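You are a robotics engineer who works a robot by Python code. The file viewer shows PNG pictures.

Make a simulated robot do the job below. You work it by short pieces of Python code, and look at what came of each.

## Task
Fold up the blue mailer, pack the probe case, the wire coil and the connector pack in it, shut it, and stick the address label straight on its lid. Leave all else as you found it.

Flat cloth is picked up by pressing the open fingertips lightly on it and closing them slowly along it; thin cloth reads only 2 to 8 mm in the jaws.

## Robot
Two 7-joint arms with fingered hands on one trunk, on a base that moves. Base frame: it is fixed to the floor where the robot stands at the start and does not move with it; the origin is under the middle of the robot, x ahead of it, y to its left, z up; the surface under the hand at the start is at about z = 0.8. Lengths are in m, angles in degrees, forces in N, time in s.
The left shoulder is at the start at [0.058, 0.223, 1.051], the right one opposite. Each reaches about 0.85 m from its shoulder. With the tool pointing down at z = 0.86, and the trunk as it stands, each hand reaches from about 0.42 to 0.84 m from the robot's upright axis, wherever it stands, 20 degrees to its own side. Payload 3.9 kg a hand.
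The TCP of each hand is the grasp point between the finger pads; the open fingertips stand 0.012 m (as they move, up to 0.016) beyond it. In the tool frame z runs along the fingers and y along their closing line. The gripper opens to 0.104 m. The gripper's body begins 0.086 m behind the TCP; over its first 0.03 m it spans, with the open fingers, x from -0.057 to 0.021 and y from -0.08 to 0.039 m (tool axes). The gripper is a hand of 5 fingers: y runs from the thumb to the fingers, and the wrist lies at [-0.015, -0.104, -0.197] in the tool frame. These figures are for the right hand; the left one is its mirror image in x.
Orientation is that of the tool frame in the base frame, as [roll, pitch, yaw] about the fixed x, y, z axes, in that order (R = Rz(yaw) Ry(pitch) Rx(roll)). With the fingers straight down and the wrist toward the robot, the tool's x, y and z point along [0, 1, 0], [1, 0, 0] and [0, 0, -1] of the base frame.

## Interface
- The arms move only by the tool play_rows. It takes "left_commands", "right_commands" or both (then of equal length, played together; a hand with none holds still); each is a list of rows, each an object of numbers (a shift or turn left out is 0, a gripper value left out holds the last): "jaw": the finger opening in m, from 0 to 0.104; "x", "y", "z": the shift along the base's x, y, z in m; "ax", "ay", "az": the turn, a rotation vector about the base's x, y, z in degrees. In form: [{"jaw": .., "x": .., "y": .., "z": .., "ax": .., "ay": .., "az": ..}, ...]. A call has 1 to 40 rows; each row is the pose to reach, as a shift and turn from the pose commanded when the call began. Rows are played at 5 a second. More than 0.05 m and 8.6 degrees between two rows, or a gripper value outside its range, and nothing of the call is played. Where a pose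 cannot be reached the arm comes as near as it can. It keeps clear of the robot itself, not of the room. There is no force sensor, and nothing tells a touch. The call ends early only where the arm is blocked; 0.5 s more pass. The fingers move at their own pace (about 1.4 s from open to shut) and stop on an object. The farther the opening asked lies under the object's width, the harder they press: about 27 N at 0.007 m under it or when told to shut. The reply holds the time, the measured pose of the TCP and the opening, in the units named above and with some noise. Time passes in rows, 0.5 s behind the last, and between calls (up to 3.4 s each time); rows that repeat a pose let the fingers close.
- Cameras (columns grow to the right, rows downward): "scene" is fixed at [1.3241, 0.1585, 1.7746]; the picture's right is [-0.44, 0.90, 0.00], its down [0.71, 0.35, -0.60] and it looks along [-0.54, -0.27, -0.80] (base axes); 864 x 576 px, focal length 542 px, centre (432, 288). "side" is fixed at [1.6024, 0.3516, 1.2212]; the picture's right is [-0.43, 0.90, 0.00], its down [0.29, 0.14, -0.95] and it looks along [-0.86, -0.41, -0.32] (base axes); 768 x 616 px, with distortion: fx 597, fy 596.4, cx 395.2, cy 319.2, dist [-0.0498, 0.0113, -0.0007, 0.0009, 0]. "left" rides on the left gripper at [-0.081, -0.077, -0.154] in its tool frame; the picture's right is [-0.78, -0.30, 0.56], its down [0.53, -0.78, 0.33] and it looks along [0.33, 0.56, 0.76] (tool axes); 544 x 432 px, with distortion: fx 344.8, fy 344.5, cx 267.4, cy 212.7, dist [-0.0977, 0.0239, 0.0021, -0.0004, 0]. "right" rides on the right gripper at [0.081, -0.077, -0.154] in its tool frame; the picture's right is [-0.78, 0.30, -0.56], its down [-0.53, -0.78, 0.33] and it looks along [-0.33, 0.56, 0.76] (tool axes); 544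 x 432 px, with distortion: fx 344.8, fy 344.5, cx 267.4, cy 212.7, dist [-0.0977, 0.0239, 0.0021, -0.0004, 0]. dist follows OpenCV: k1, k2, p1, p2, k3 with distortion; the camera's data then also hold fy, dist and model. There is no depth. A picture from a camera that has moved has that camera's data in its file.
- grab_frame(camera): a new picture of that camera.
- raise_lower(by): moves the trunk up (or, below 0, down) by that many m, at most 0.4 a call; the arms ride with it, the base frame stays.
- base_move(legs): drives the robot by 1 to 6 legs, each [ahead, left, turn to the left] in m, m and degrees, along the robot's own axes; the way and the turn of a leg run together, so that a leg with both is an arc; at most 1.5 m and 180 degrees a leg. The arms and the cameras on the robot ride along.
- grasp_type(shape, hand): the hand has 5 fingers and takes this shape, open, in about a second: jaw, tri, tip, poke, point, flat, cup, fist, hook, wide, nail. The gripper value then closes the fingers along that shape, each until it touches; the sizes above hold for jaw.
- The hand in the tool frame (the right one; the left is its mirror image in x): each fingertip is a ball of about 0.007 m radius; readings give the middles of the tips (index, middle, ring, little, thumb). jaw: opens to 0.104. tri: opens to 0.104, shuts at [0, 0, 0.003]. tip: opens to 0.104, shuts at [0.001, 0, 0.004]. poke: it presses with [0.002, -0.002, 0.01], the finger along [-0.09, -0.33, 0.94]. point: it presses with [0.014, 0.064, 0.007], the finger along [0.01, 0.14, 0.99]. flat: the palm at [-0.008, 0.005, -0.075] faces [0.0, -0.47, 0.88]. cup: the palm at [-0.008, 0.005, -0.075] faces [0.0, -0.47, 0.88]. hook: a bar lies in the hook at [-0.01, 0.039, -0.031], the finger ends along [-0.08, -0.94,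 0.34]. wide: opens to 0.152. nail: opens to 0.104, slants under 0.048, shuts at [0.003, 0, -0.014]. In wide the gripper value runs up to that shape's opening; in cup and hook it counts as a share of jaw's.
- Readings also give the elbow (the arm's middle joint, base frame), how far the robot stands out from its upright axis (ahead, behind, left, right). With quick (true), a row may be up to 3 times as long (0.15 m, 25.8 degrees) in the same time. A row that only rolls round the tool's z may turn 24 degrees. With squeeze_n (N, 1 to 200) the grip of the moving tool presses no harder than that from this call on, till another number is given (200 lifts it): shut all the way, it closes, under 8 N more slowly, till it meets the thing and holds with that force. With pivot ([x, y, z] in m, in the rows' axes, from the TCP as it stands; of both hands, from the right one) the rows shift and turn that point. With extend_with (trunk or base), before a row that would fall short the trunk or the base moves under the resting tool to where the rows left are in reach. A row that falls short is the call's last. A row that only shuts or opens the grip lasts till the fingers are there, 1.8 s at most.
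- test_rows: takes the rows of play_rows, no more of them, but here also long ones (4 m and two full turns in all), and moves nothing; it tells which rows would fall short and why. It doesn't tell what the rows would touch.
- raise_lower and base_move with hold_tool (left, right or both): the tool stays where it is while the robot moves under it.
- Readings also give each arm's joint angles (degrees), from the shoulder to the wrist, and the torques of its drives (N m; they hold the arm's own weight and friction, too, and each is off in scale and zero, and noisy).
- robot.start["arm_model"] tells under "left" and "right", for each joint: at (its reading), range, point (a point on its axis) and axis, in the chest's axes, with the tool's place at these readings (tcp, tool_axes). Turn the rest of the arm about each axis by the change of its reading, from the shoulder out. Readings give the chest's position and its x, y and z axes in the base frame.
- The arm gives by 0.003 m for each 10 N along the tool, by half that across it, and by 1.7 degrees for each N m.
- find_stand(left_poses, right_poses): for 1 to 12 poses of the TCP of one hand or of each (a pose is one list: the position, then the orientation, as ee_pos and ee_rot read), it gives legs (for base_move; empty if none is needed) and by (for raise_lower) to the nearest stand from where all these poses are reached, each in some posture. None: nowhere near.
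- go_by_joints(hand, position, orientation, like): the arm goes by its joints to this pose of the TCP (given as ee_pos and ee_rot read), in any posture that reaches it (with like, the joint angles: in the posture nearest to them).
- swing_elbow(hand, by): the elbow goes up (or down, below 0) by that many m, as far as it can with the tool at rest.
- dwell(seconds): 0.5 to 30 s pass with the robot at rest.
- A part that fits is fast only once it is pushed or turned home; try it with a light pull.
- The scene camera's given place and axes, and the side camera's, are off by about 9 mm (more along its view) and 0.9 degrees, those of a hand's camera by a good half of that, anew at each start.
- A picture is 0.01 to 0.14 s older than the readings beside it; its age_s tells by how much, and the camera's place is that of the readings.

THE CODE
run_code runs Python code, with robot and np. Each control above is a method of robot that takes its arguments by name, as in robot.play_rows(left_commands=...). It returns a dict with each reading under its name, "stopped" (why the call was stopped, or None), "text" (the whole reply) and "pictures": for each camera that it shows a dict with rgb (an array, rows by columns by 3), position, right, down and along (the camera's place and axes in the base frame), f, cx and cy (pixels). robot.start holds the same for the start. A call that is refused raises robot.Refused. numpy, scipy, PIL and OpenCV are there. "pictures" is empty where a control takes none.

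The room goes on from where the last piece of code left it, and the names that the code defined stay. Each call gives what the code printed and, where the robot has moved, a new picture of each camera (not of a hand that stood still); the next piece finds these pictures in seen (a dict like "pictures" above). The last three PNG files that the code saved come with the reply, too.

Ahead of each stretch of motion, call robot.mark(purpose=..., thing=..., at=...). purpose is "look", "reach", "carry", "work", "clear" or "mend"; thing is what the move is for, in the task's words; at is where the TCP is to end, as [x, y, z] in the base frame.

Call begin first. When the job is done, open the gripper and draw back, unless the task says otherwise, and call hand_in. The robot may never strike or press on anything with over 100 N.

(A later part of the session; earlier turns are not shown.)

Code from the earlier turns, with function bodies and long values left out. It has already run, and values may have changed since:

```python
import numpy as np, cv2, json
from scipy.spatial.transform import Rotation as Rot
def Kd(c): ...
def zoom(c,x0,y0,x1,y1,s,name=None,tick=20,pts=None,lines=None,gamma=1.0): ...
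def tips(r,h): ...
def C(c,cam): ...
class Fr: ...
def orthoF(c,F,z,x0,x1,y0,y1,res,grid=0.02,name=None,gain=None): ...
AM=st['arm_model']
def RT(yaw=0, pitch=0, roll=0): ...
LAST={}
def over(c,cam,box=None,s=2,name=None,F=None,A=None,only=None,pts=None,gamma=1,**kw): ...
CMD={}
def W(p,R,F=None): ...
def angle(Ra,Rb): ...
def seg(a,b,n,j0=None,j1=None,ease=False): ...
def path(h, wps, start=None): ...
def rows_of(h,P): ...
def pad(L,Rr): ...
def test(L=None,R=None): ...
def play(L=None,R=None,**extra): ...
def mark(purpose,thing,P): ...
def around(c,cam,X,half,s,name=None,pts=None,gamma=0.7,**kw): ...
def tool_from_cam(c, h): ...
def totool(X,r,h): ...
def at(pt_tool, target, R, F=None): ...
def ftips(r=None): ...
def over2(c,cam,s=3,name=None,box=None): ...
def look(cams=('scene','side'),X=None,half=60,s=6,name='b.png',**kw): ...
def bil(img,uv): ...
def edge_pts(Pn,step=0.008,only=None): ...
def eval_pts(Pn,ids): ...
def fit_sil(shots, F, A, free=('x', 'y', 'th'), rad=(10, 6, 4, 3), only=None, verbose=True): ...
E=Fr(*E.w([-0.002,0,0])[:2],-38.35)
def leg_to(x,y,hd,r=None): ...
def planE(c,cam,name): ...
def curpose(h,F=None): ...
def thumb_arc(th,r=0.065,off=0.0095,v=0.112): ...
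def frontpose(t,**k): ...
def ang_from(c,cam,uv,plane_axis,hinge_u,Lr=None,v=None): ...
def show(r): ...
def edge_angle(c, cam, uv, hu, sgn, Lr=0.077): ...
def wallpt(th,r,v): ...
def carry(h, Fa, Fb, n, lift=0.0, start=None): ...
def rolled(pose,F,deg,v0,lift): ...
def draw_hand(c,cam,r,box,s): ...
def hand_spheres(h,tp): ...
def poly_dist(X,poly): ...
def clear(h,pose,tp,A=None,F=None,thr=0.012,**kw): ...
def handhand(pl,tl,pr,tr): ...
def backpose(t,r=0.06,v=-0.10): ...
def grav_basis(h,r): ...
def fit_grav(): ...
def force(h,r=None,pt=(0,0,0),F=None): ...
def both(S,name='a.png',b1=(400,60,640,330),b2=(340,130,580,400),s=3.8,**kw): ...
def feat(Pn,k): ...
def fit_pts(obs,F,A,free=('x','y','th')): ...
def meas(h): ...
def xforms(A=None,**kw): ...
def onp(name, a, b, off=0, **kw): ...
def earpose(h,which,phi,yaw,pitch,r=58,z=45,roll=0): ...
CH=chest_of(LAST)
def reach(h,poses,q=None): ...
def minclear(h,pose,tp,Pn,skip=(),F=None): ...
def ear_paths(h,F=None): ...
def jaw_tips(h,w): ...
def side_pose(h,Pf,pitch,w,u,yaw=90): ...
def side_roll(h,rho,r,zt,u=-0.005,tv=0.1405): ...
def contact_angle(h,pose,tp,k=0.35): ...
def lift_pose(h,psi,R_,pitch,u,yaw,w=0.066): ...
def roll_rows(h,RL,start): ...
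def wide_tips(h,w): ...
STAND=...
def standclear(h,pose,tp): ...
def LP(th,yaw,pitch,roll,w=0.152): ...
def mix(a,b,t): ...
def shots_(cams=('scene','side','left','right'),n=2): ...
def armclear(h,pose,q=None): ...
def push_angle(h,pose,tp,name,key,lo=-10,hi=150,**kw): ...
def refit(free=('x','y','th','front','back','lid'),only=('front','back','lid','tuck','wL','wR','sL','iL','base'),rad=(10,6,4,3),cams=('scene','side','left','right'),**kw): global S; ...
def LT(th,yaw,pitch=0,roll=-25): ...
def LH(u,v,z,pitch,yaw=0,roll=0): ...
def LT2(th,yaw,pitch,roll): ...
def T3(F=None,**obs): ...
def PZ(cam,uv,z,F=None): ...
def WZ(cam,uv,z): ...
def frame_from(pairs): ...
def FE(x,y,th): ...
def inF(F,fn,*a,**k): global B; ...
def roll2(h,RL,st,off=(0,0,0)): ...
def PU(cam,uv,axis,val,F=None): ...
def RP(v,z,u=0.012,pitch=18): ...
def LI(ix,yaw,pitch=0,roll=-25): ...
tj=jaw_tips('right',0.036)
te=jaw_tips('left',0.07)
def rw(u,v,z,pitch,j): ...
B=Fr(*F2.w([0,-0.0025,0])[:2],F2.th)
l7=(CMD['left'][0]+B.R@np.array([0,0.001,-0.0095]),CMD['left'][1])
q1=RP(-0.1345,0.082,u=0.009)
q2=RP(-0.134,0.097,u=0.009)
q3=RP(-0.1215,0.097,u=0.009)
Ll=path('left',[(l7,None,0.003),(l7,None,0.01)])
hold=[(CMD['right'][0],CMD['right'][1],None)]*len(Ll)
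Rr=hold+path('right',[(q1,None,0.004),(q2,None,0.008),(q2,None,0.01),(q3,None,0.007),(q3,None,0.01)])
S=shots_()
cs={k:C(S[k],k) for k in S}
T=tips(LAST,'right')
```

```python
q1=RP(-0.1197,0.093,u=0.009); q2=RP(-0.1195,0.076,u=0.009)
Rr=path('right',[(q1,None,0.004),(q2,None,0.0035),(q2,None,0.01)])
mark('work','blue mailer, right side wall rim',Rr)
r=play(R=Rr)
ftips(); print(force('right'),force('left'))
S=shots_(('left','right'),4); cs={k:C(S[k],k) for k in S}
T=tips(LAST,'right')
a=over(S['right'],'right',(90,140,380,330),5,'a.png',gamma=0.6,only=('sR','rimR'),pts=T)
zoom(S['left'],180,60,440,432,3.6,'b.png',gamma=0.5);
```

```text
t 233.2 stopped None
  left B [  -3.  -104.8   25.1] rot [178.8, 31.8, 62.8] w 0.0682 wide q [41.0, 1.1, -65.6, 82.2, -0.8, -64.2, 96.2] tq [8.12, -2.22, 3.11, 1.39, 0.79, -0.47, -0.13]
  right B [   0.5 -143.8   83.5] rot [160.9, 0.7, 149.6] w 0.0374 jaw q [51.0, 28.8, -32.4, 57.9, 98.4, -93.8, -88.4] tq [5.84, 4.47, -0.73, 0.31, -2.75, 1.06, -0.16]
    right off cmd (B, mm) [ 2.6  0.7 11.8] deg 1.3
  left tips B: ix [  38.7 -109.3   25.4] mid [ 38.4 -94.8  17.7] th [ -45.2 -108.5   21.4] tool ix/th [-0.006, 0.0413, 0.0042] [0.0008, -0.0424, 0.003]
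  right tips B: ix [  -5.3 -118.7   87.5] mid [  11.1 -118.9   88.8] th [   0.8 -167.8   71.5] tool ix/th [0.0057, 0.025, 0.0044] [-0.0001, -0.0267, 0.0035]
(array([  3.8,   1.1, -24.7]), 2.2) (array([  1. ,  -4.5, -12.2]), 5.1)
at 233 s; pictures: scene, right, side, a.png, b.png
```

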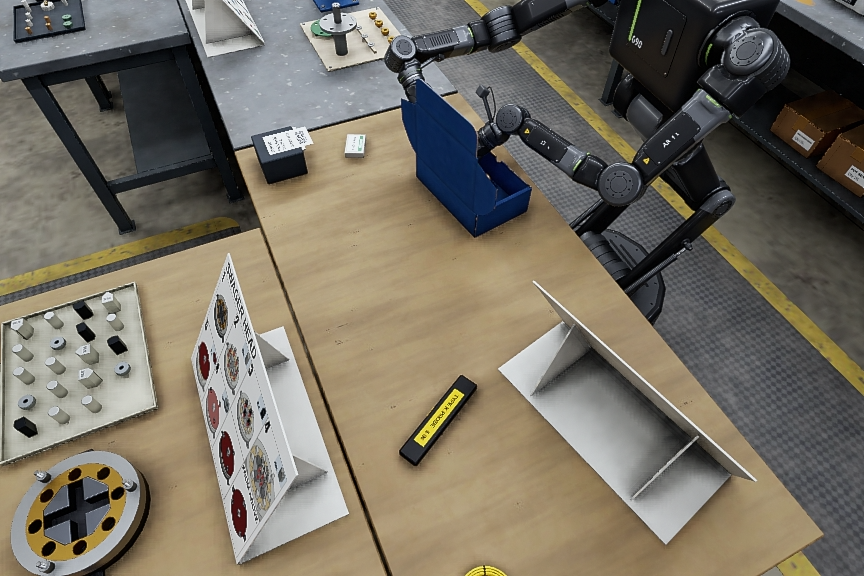

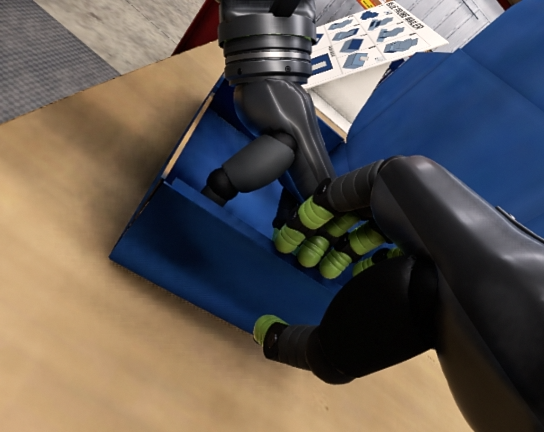

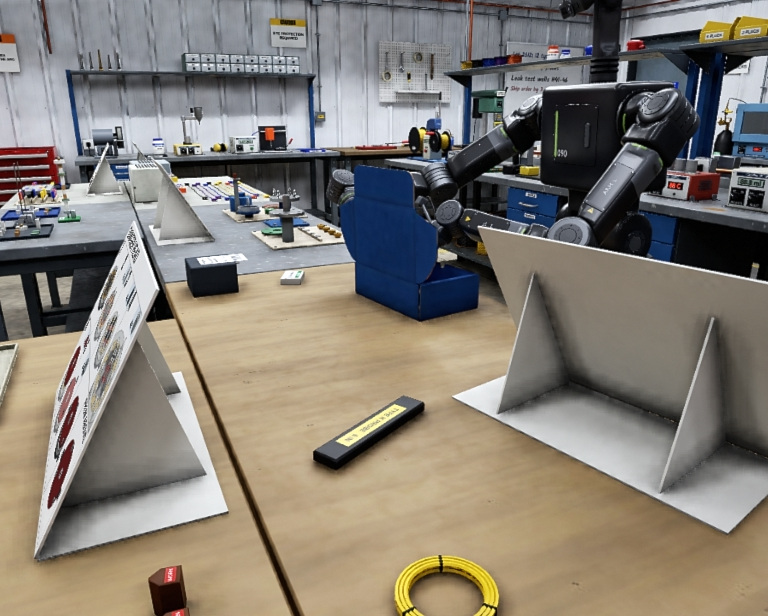

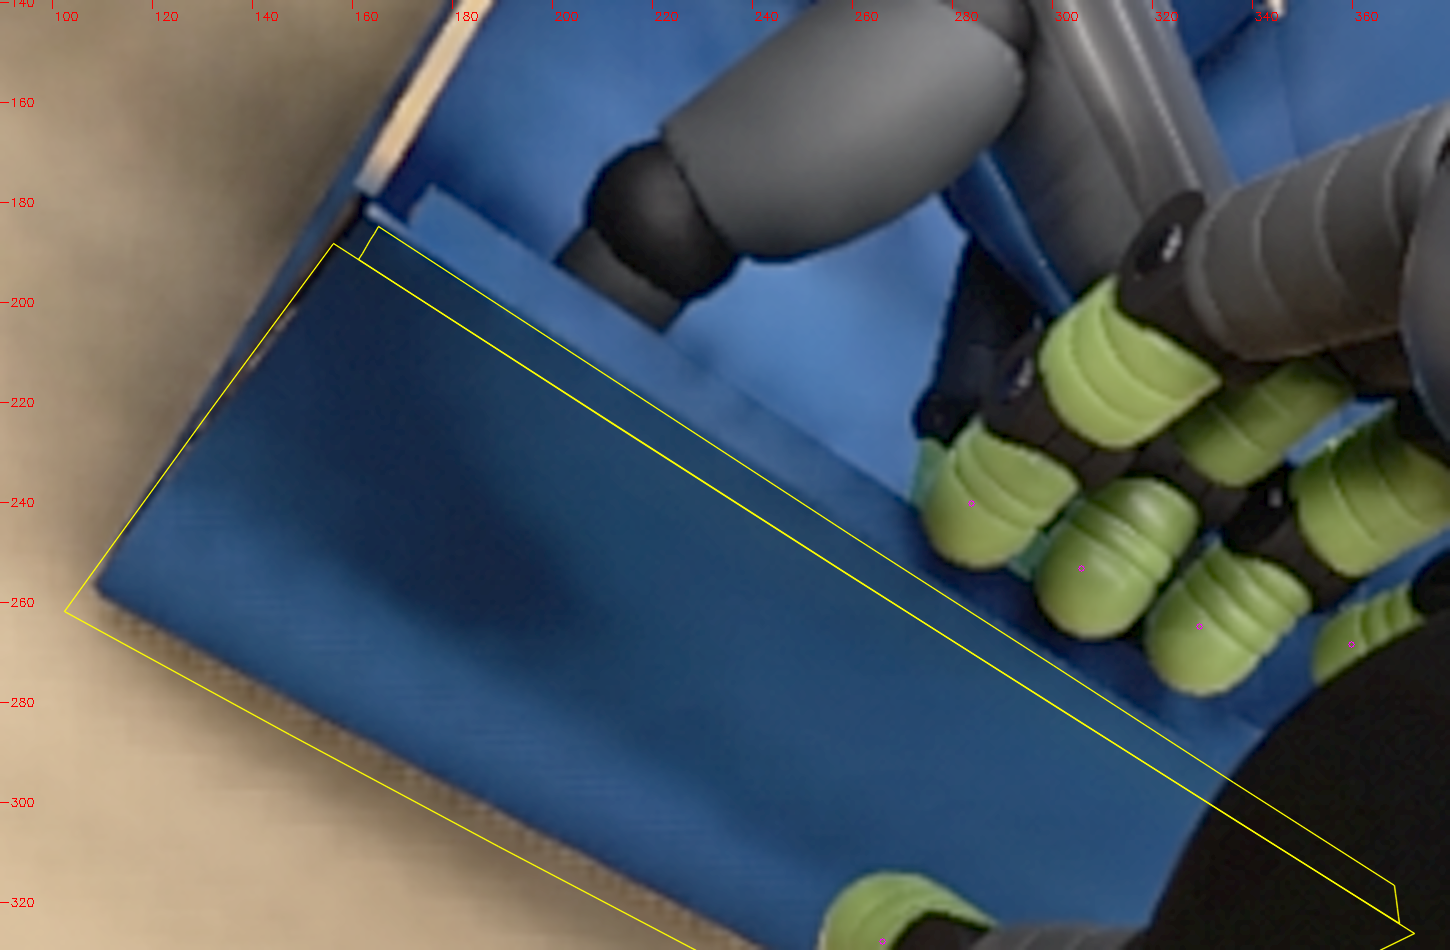

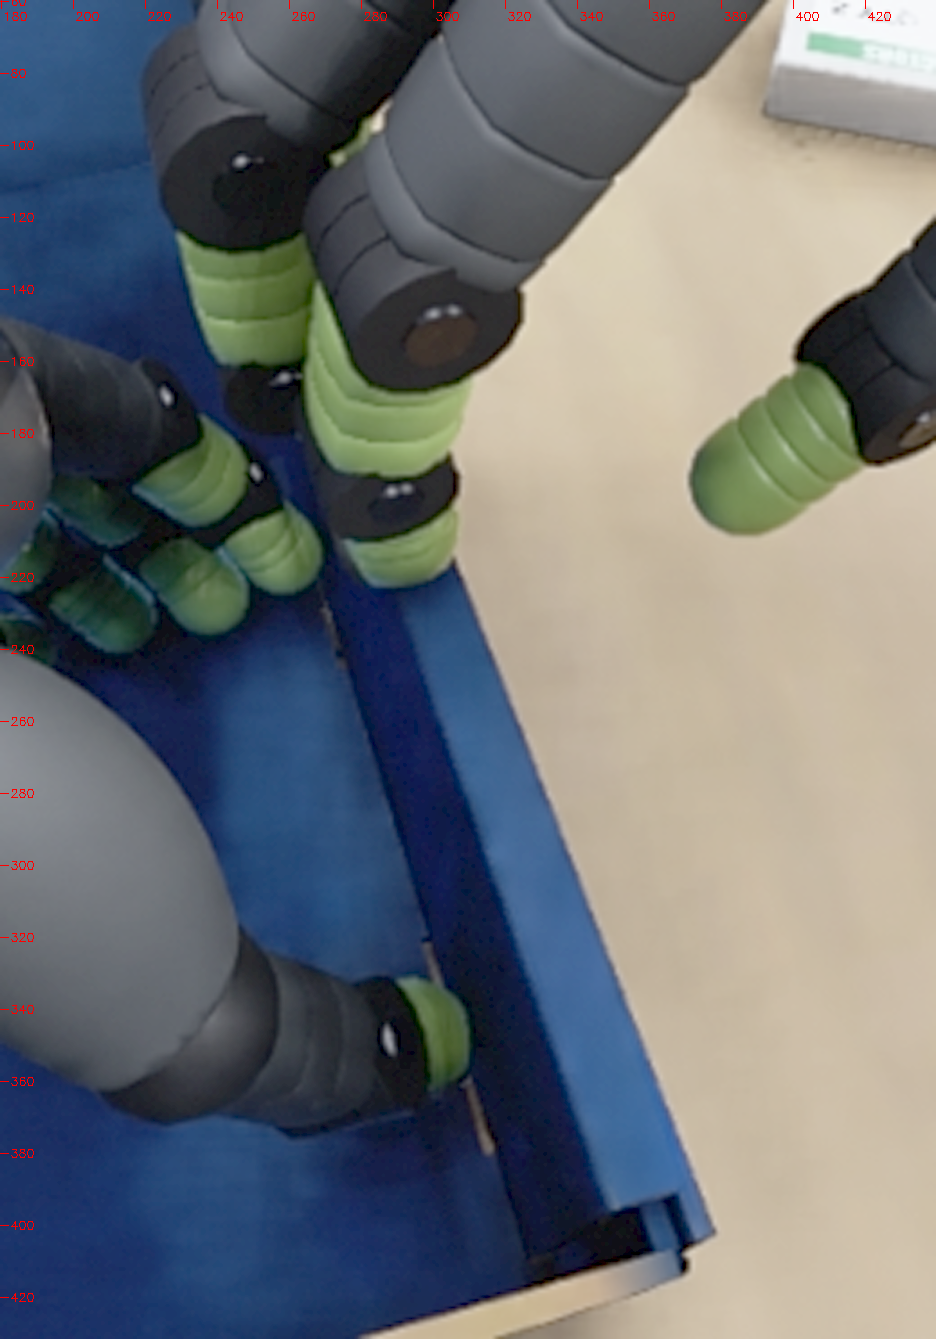

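```python
q2=RP(-0.1195,0.0735,u=0.009)
l8=(CMD['left'][0]+B.R@np.array([0,0.003,0.005]),CMD['left'][1]); l9=(CMD['left'][0]+B.R@np.array([0,0.012,0.009]),CMD['left'][1])
Rr=path('right',[(q2,None,0.0015)])
Ll=[(CMD['left'][0],CMD['left'][1],None)]*2+path('left',[(l8,None,0.003),(l9,None,0.004),(l9,None,0.01)])
mark('work','blue mailer, right side wall rim',Rr)
r=play(L=Ll,R=Rr)
ftips(); print(force('right'),force('left'))
S=shots_(('left','right'),4); cs={k:C(S[k],k) for k in S}
T=tips(LAST,'right')
a=over(S['right'],'right',(90,140,380,330),5,'a.png',gamma=0.6,only=('sR','rimR'),pts=T)
zoom(S['left'],220,160,440,432,5,'b.png',gamma=0.45);
```

```text
t 235.6 stopped None
  left B [ -3.3 -94.5  29.9] rot [-179.9, 32.2, 63.2] w 0.0718 wide q [40.6, 2.9, -64.5, 85.1, 1.2, -64.9, 95.0] tq [13.62, -4.59, 5.78, 4.99, -0.53, 0.54, -0.27]
  right B [   0.2 -147.1   83.3] rot [160.3, 0.7, 149.7] w 0.036 jaw q [51.3, 28.6, -32.3, 56.8, 98.7, -94.3, -89.0] tq [3.88, 4.35, -1.78, -1.15, -4.02, 2.28, -0.15]
    left off cmd (B, mm) [ 0.6  1.3 -0.4] deg 0.2
    right off cmd (B, mm) [ 2.4 -2.6 14.1] deg 1.8
  left tips B: ix [ 38.6 -98.9  29.5] mid [ 38.  -84.8  21.7] th [-45.6 -98.1  27. ] tool ix/th [-0.0057, 0.0416, 0.004] [0.0008, -0.0424, 0.003]
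  right tips B: ix [  -5.6 -122.    87.5] mid [  11.9 -121.5   88.4] th [   0.5 -171.    71. ] tool ix/th [0.0057, 0.025, 0.0044] [-0.0001, -0.0267, 0.0035]
(array([  8.3,   0.9, -31.6]), 4.9) (array([ 0.3, -1.1, -0.3]), 1.2)
at 236 s; pictures: scene, left, side, a.png, b.png
```

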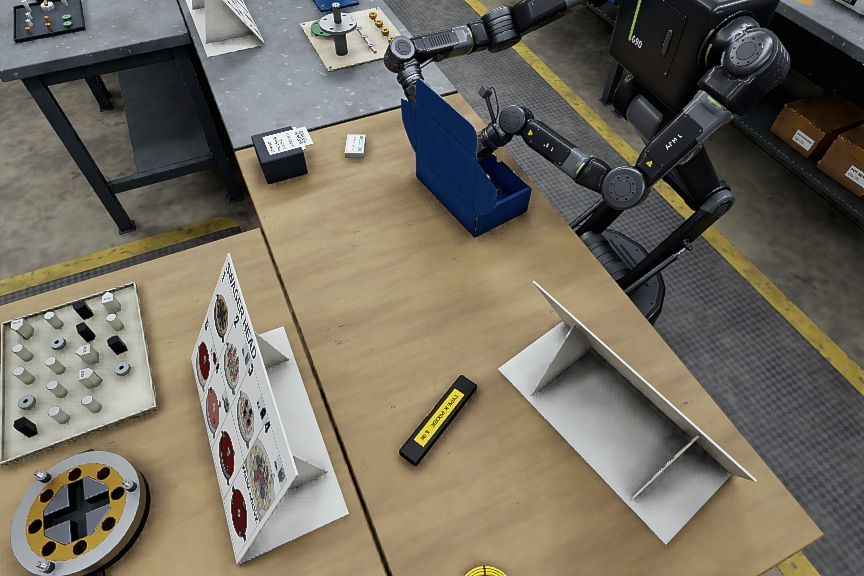

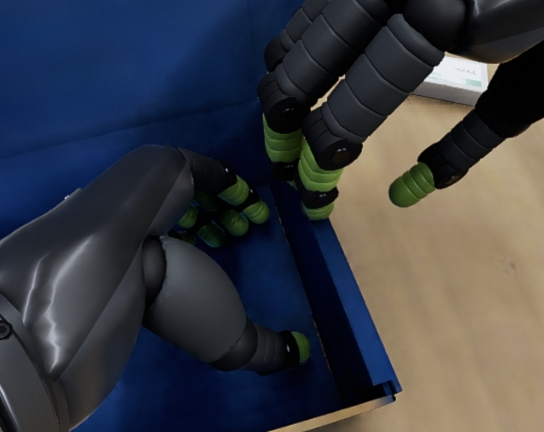

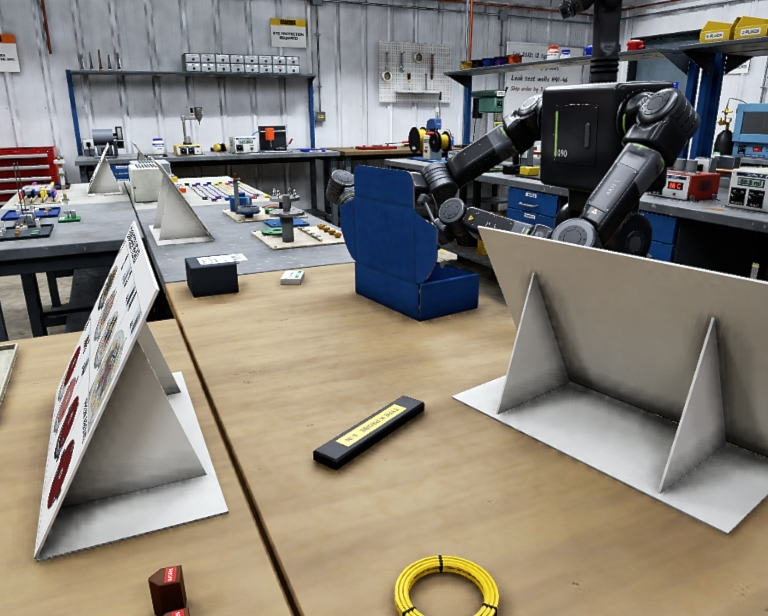

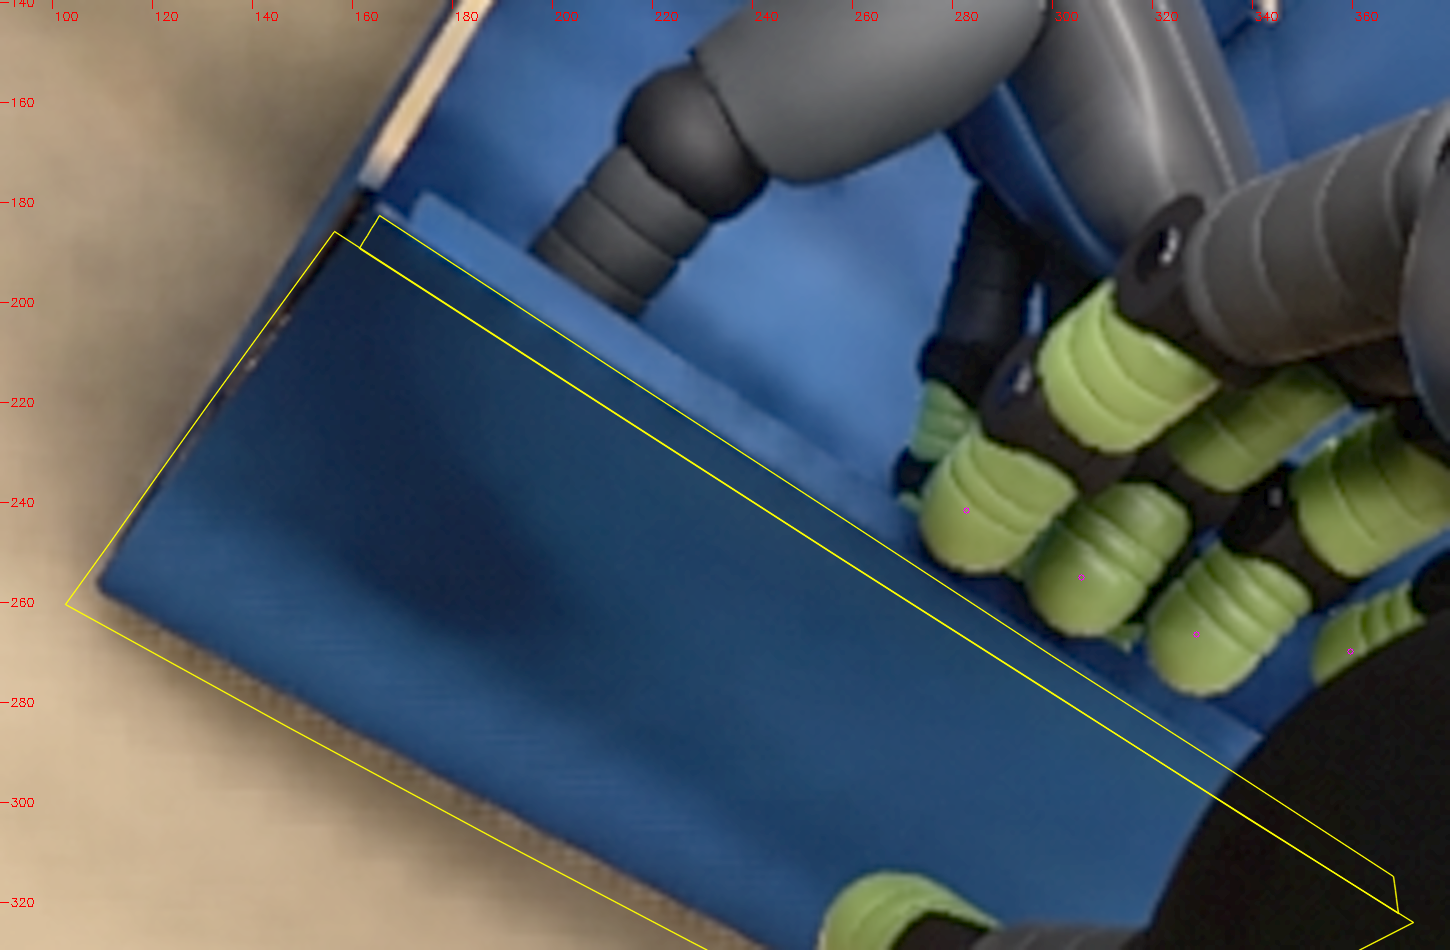

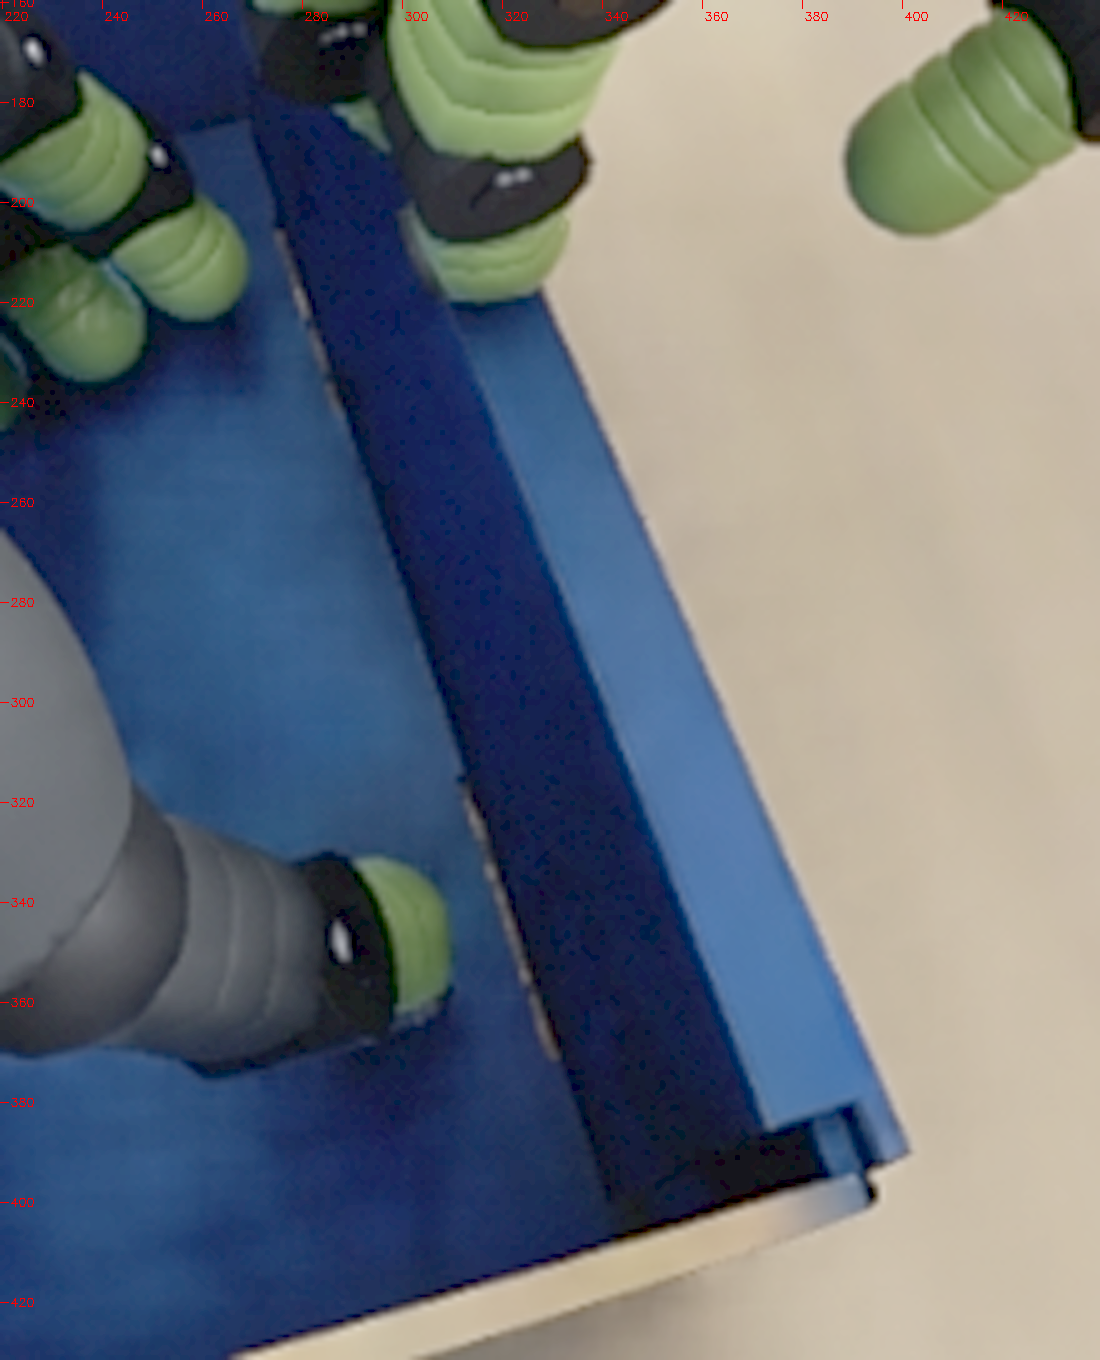

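```python
q1=RP(-0.1205,0.090,u=0.009); q2=RP(-0.135,0.125,u=0.005)
Rr=path('right',[(q1,None,0.006),(q2,None,0.015)])
mark('clear','blue mailer, right side wall',Rr)
r=play(R=Rr)
ftips(); print(force('right'),force('left'))
S=shots_(('left','right'),4); cs={k:C(S[k],k) for k in S}
zoom(S['right'],60,100,400,360,4,'a.png',gamma=0.6)
zoom(S['left'],220,160,440,432,5,'b.png',gamma=0.45);
```

```text
t 237.4 stopped None
  left B [ -4.  -95.4  29.3] rot [-179.8, 32.1, 63.0] w 0.0718 wide q [40.5, 3.0, -64.6, 85.7, 1.0, -65.3, 94.9] tq [13.57, -4.68, 5.54, 5.03, -0.65, 0.49, -0.25]
  right B [  -4.1 -159.1  121.4] rot [161.9, -0.1, 149.8] w 0.0354 jaw q [52.8, 31.4, -30.8, 62.7, 99.2, -97.3, -82.9] tq [14.48, 5.72, 5.39, 5.2, 1.16, 0.16, 0.07]
    right off cmd (B, mm) [2.1 0.9 0.7] deg 0.3
  left tips B: ix [ 37.9 -99.9  28.8] mid [ 37.4 -85.8  21. ] th [-46.3 -98.7  26.5] tool ix/th [-0.0057, 0.0416, 0.004] [0.0008, -0.0424, 0.003]
  right tips B: ix [  -9.9 -134.   125. ] mid [   6.7 -134.   124.9] th [  -3.9 -183.4  109.8] tool ix/th [0.0057, 0.025, 0.0044] [-0.0001, -0.0267, 0.0035]
(array([-0.5,  0.9, -1.2]), 2.1) (array([ 0.4, -0.9, -0.1]), 1.1)
at 237 s; pictures: scene, right, side, a.png, b.png
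```

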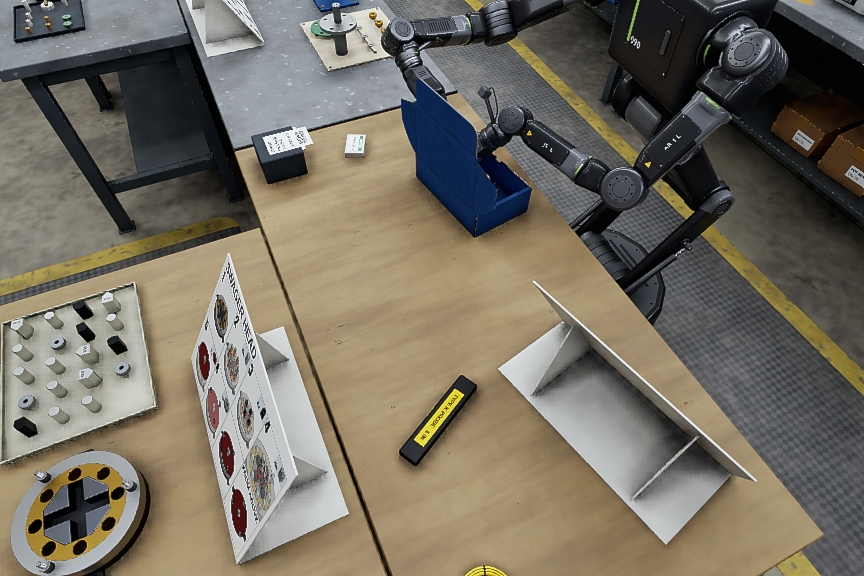

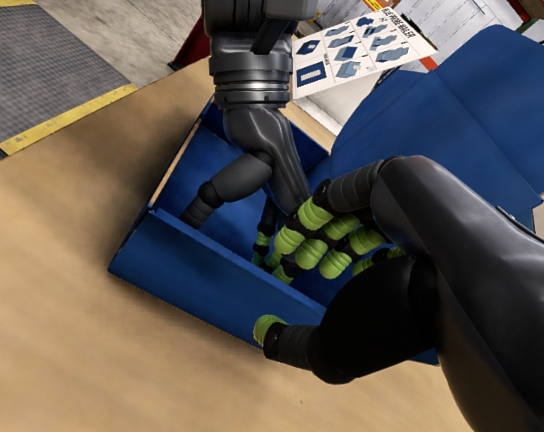

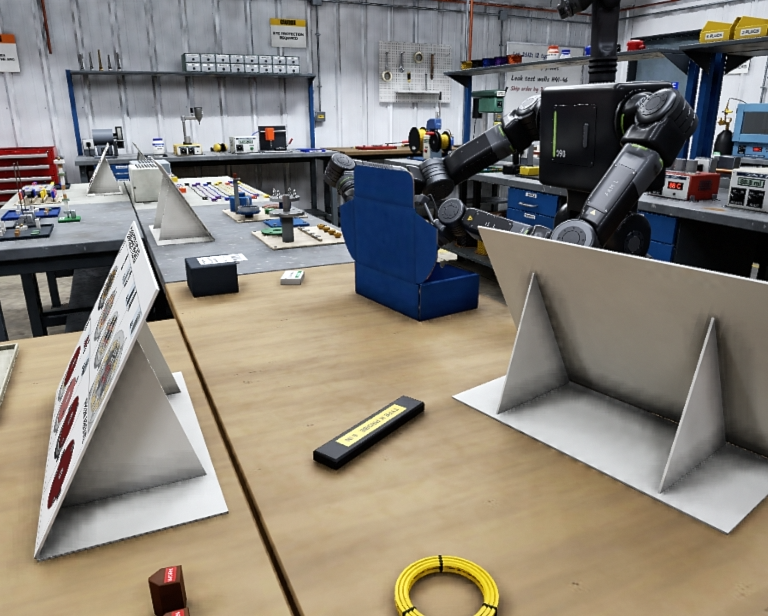

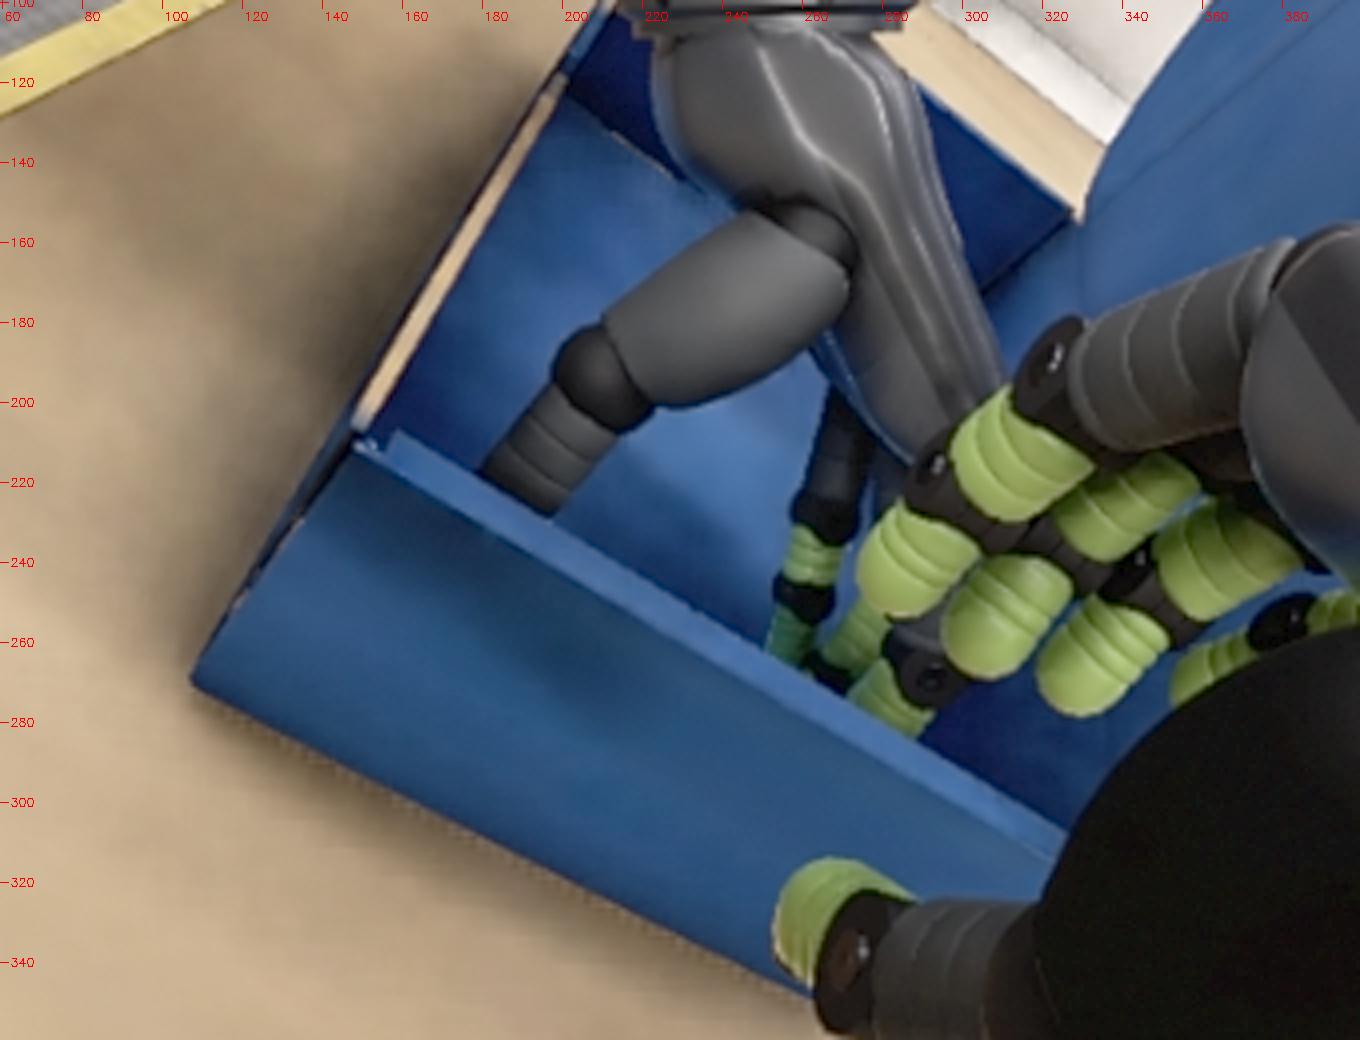

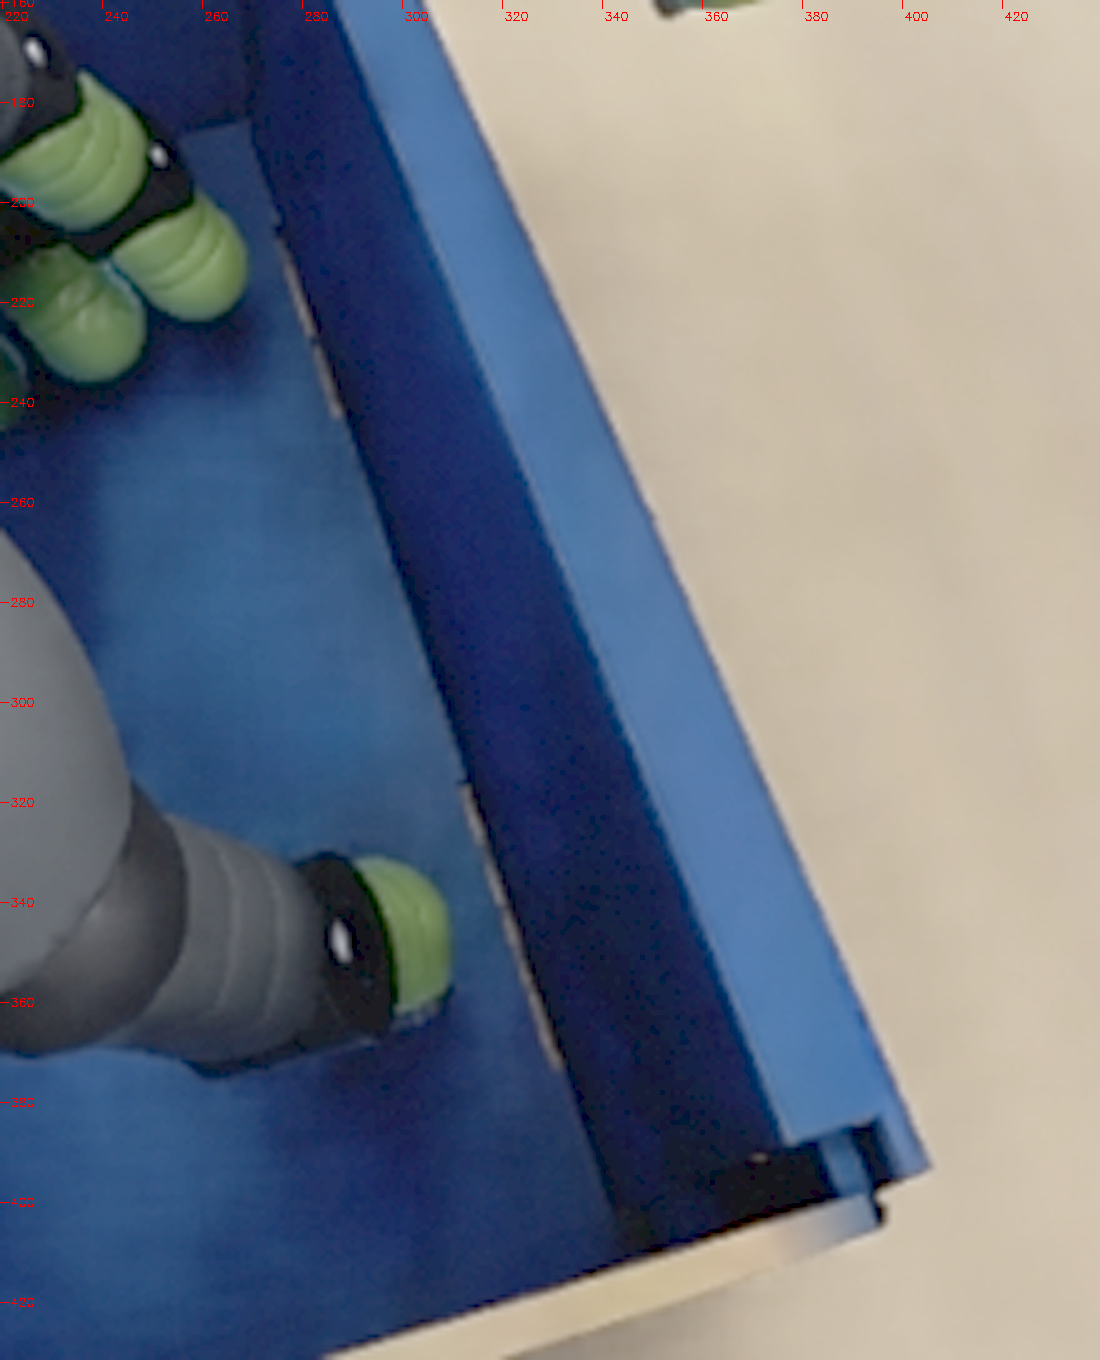

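```python
S=shots_(n=6); cs={k:C(S[k],k) for k in S}
zoom(S['scene'],385,360,505,480,10,'a.png',gamma=0.7,tick=10)
zoom(S['side'],300,380,440,490,9,'b.png',gamma=0.7,tick=10)
zoom(S['side'],380,540,520,616,9,'c.png',gamma=0.9,tick=10);
```

```text
at 237 s; pictures: a.png, b.png, c.png
```

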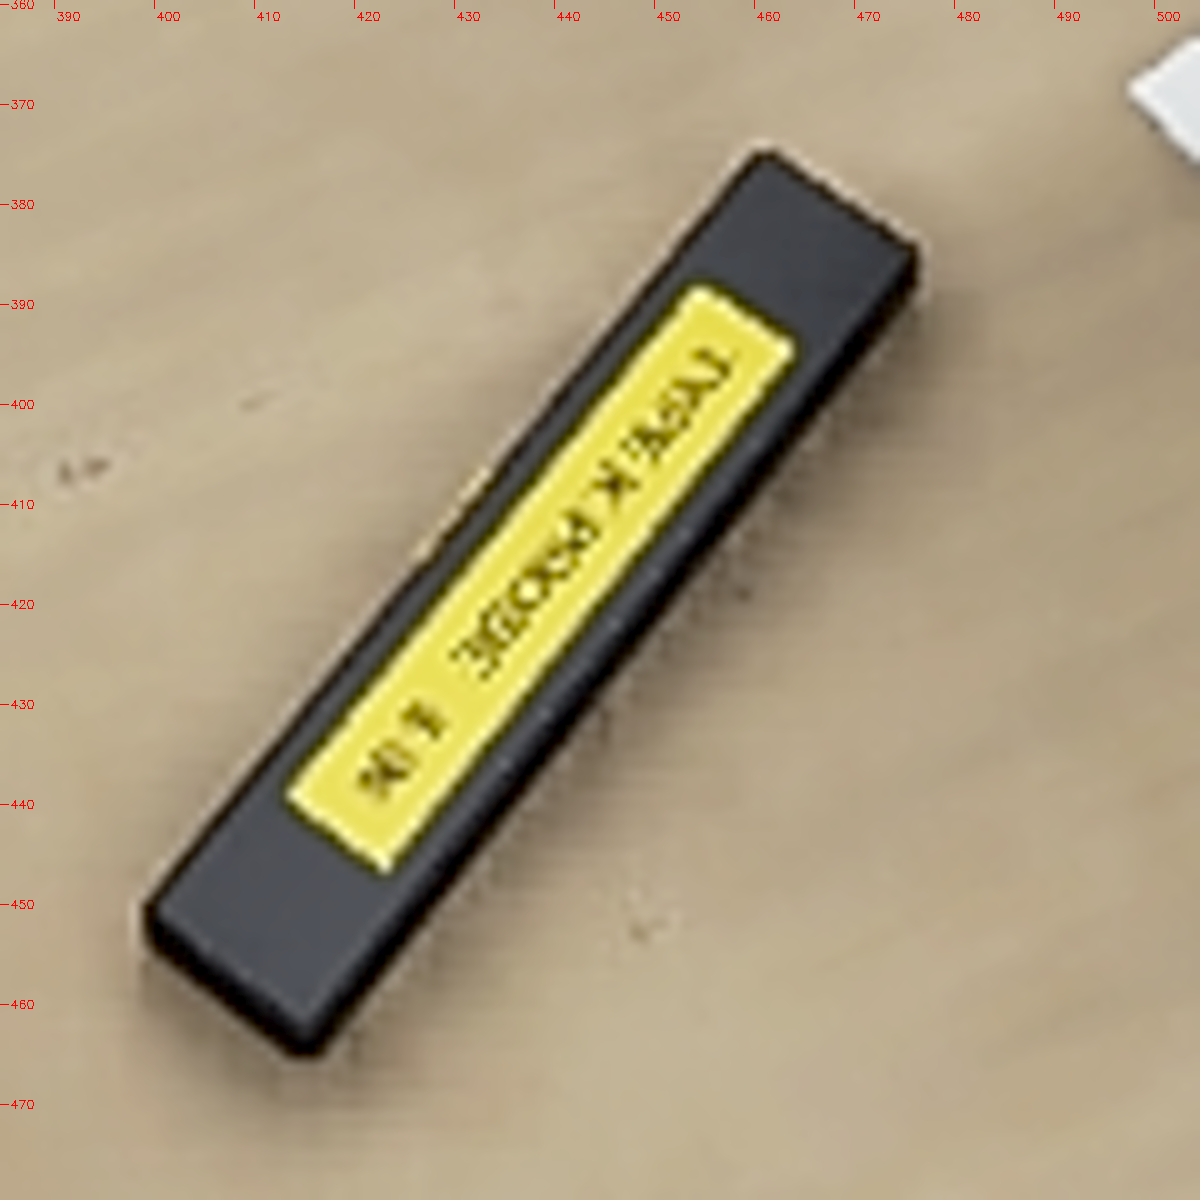

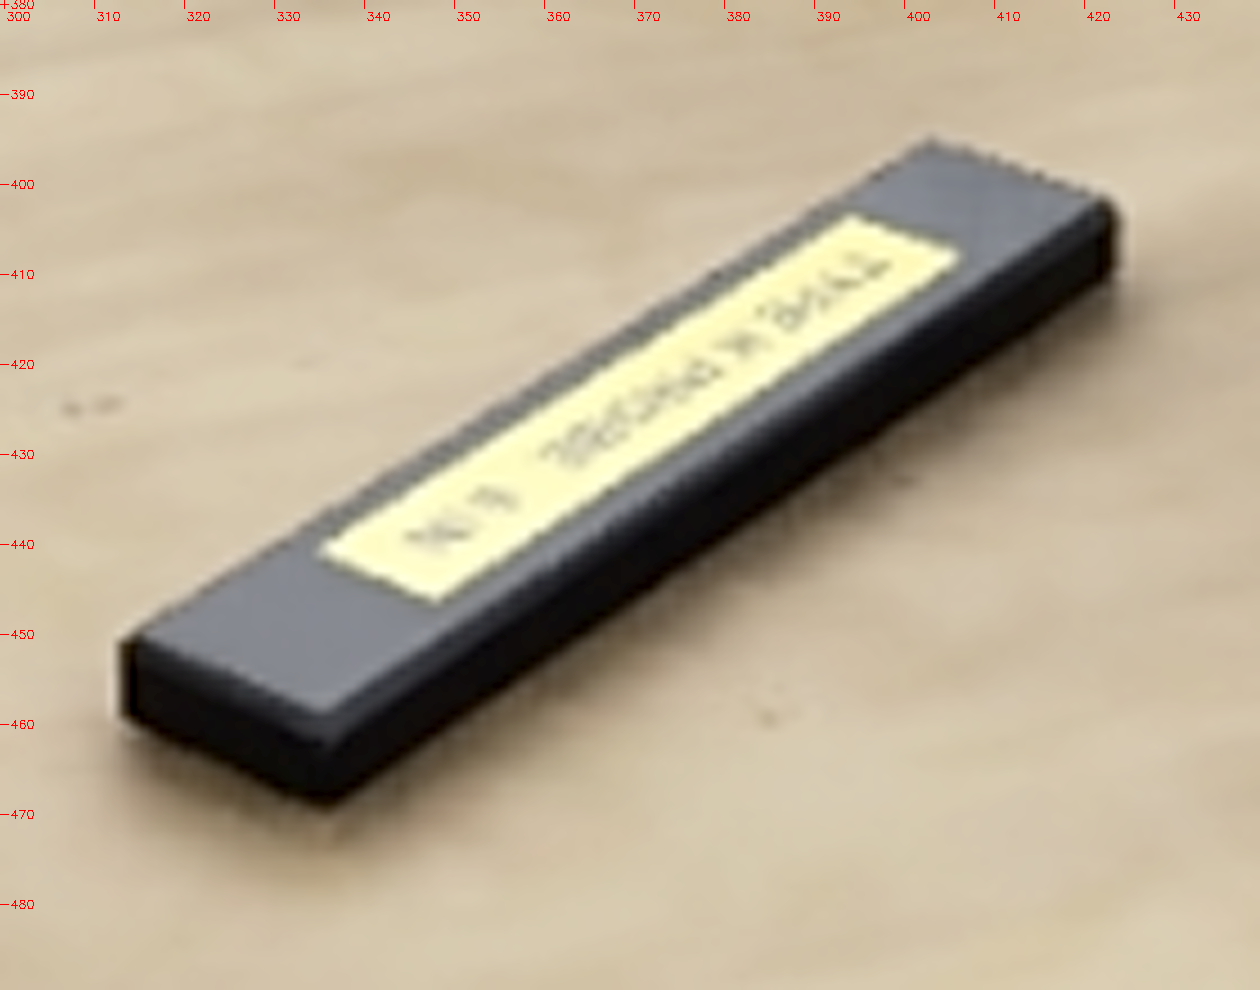

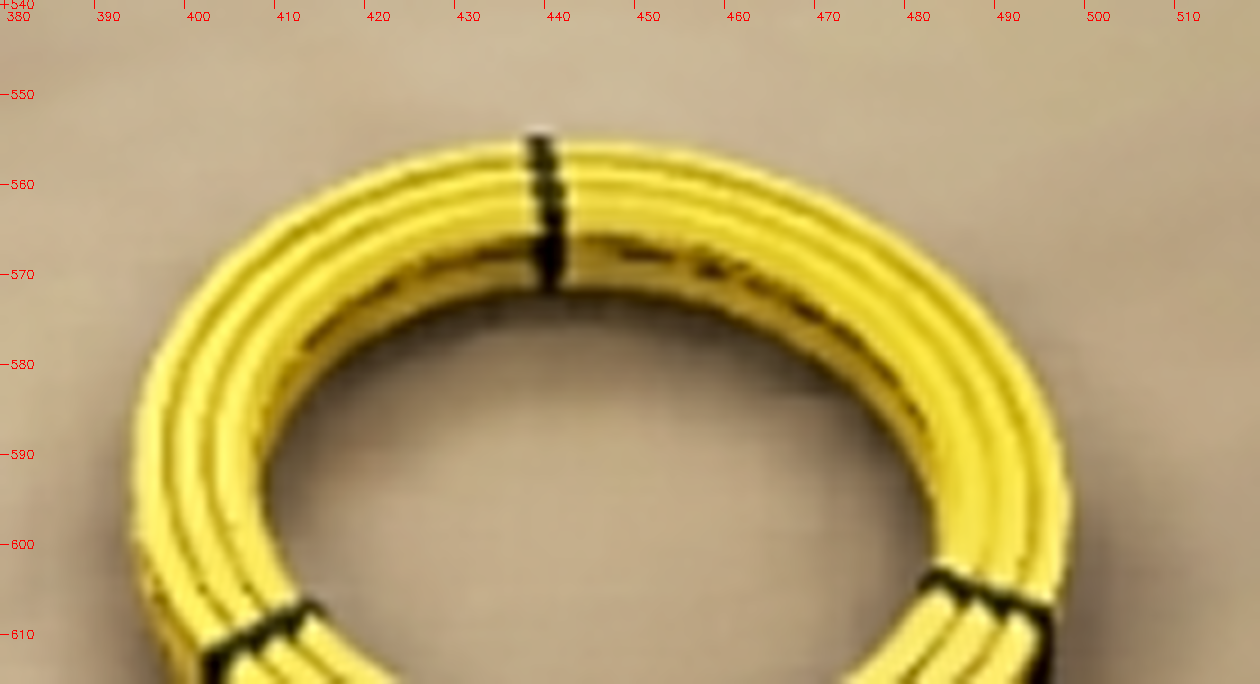

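```python
print(STAND)
for a,b in [((454.3,387.7),(394,402.8)),((464.3,394.3),(406.5,408)),((423,447.3),(348,446.7)),((412.8,439.2),(334.5,440.7)),((391.3,407),(307.5,425)),((449,452.7),(385,459.5))]:
    print(T3(E,scene=a,side=b))
for uv in [(460.8,374),(477,384.6),(415.3,463),(398.4,450.5)]: print('top',PZ('scene',uv,0.016,E))
for uv in [(403,394.6),(424.3,401.8),(335.3,460),(312.5,450.6)]: print('top s',PZ('side',uv,0.016,E))
for uv in [(423.5,410.5),(335.5,469.8),(312.8,459.5)]: print('bot s',PZ('side',uv,0.0,E))
for uv in [(394.3,592),(498.7,596),(443,555.2),(408.5,592),(483.5,597),(443,565.5)]: print('coil',PZ('side',uv,0.010,E))
print('coil in bottom',PZ('side',(443,571.5),0.001,E))
for uv in [(499,369),(562,322),(666,543.5),(731,477.5),(822.5,536)]: print('stand',PZ('scene',uv,0.002,E))
print(T3(E,scene=(533,281),side=(478,226)))
print(E.l(cs['scene']['position']),E.l(cs['side']['position']))
```

```text
[array([[0.169, 0.376, 0.004],
       [0.355, 0.415, 0.004],
       [0.275, 0.8  , 0.004],
       [0.089, 0.76 , 0.004]]), array([[0.19 , 0.38 , 0.   ],
       [0.315, 0.406, 0.262],
       [0.235, 0.79 , 0.262],
       [0.11 , 0.765, 0.   ]])]
(array([460. , 425.5,  17. ]), [[-0.1, 0.1], [0.1, -0.0]])
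(array([448.7, 445.3,  15.3]), [[-0.4, 0.1], [0.6, -0.1]])
(array([565. , 508.2,  15.8]), [[-0.3, 0.1], [0.4, -0.0]])
(array([575.5, 486.5,  15.6]), [[-0.1, 0.1], [0.1, -0.0]])
(array([ 5.858e+02,  4.040e+02, -3.000e-01]), [[-0.3, 0.1], [0.4, -0.0]])
(array([523.3, 531.7,  -1.1]), [[-0.5, 0.1], [0.7, -0.1]])
top [434.5 403.7  16. ]
top [416.  437.8  16. ]
top [589. 529.  16.]
top [607.8 495.2  16. ]
top s [435.3 405.3  16. ]
top s [417.7 440.2  16. ]
top s [591.1 530.6  16. ]
top s [609.5 497.9  16. ]
bot s [417.1 437.1   0. ]
bot s [590.4 527.8   0. ]
bot s [608.4 493.3   0. ]
coil [617.1 750.7  10. ]
coil [534.8 796.2  10. ]
coil [553.1 728.1  10. ]
coil [605.5 756.3  10. ]
coil [547.7 791.1  10. ]
coil [560.3 740.5  10. ]
coil in bottom [559.1 739.    1. ]
stand [354.6 419.7   2. ]
stand [174.6 376.5   2. ]
stand [259.1 824.9   2. ]
stand [ 79.9 786.4   2. ]
stand [  8.6 927.4   2. ]
(array([316.2, 408.3, 263.5]), [[-0.1, 0.0], [0.1, -0.1]])
[0.70958869 0.83349974 0.98571204] [0.80204158 1.13276066 0.41918503]
at 237 s; pictures: none, as the robot has not moved
```

```python
print(CH, AM['left']['range'], AM['right']['range'])
def rpy(R): return [float(x) for x in Rot.from_matrix(R).as_euler('xyz',degrees=True)]
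def pl(P): return [float(x) for x in P[0]]+rpy(P[1])
def stand_of(r):
    x,y,h=LAST['robot x, y, heading']
    for a,l,t in r.get('legs') or []:
        d=Rot.from_euler('z',h+t/2,degrees=True).apply([a,l,0])*np.sinc(np.radians(t/2)/np.pi); x+=d[0]; y+=d[1]; h+=t
    return np.round(E.l([x,y,0.8])[:2],3),round(h-E.th,1),r.get('by')
coilP=W([0.538,0.787,0.008],RT(-20),E)
caseP=W([0.505,0.463,0.010],RT(118,0,25),E)
r=robot.find_stand(left_poses=[pl(coilP)]); print(r['text'],stand_of(r))
r=robot.find_stand(right_poses=[pl(caseP)]); print(r['text'],stand_of(r))
caseP2=W([0.512,0.467,0.010],RT(118,0,0),E)
r=robot.find_stand(right_poses=[pl(caseP2)]); print(r['text'],stand_of(r))
print(E.l(caseP[0]+caseP[1]@np.array([-0.015,-0.104,-0.197])))
x,y,h=LAST['robot x, y, heading']; RF=Fr(x,y,h)
orthoF(cs['scene'],RF,-0.62,-0.5,0.5,-0.5,0.5,0.001,grid=0.05,name='a.png',gain=2.2)
zoom(S['scene'],540,130,780,350,5,'b.png',gamma=0.5);
```

```text
(array([0.0017, 0.1478, 1.2141]), array([[ 0.755 ,  0.6545,  0.0396],
       [-0.6535,  0.7561, -0.0369],
       [-0.054 ,  0.002 ,  0.9985]])) [[-66.0, 170.0], [-23.0, 147.0], [-147.0, 147.0], [2.0, 144.0], [-164.0, 164.0], [-115.0, 115.0], [-172.0, 172.0]] [[-66.0, 170.0], [-23.0, 147.0], [-147.0, 147.0], [2.0, 144.0], [-164.0, 164.0], [-115.0, 115.0], [-172.0, 172.0]]
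legs: [[0.225, 0.45, 0.0], [0.0, 0.0, -15.0]]
by: -0.1 (array([-0.097,  0.435]), -17.4, -0.1)
legs: [[0.225, 0.525, 0.0], [0.0, 0.0, 60.0]]
by: 0.0 (array([-0.093,  0.51 ]), 57.6, 0.0)
legs: [[0.225, 0.45, 0.0], [0.0, 0.0, 60.0]]
by: 0.0 (array([-0.097,  0.435]), 57.6, 0.0)
[0.63933888 0.41664197 0.18220336]
at 237 s; pictures: scene, side, a.png, b.png
```

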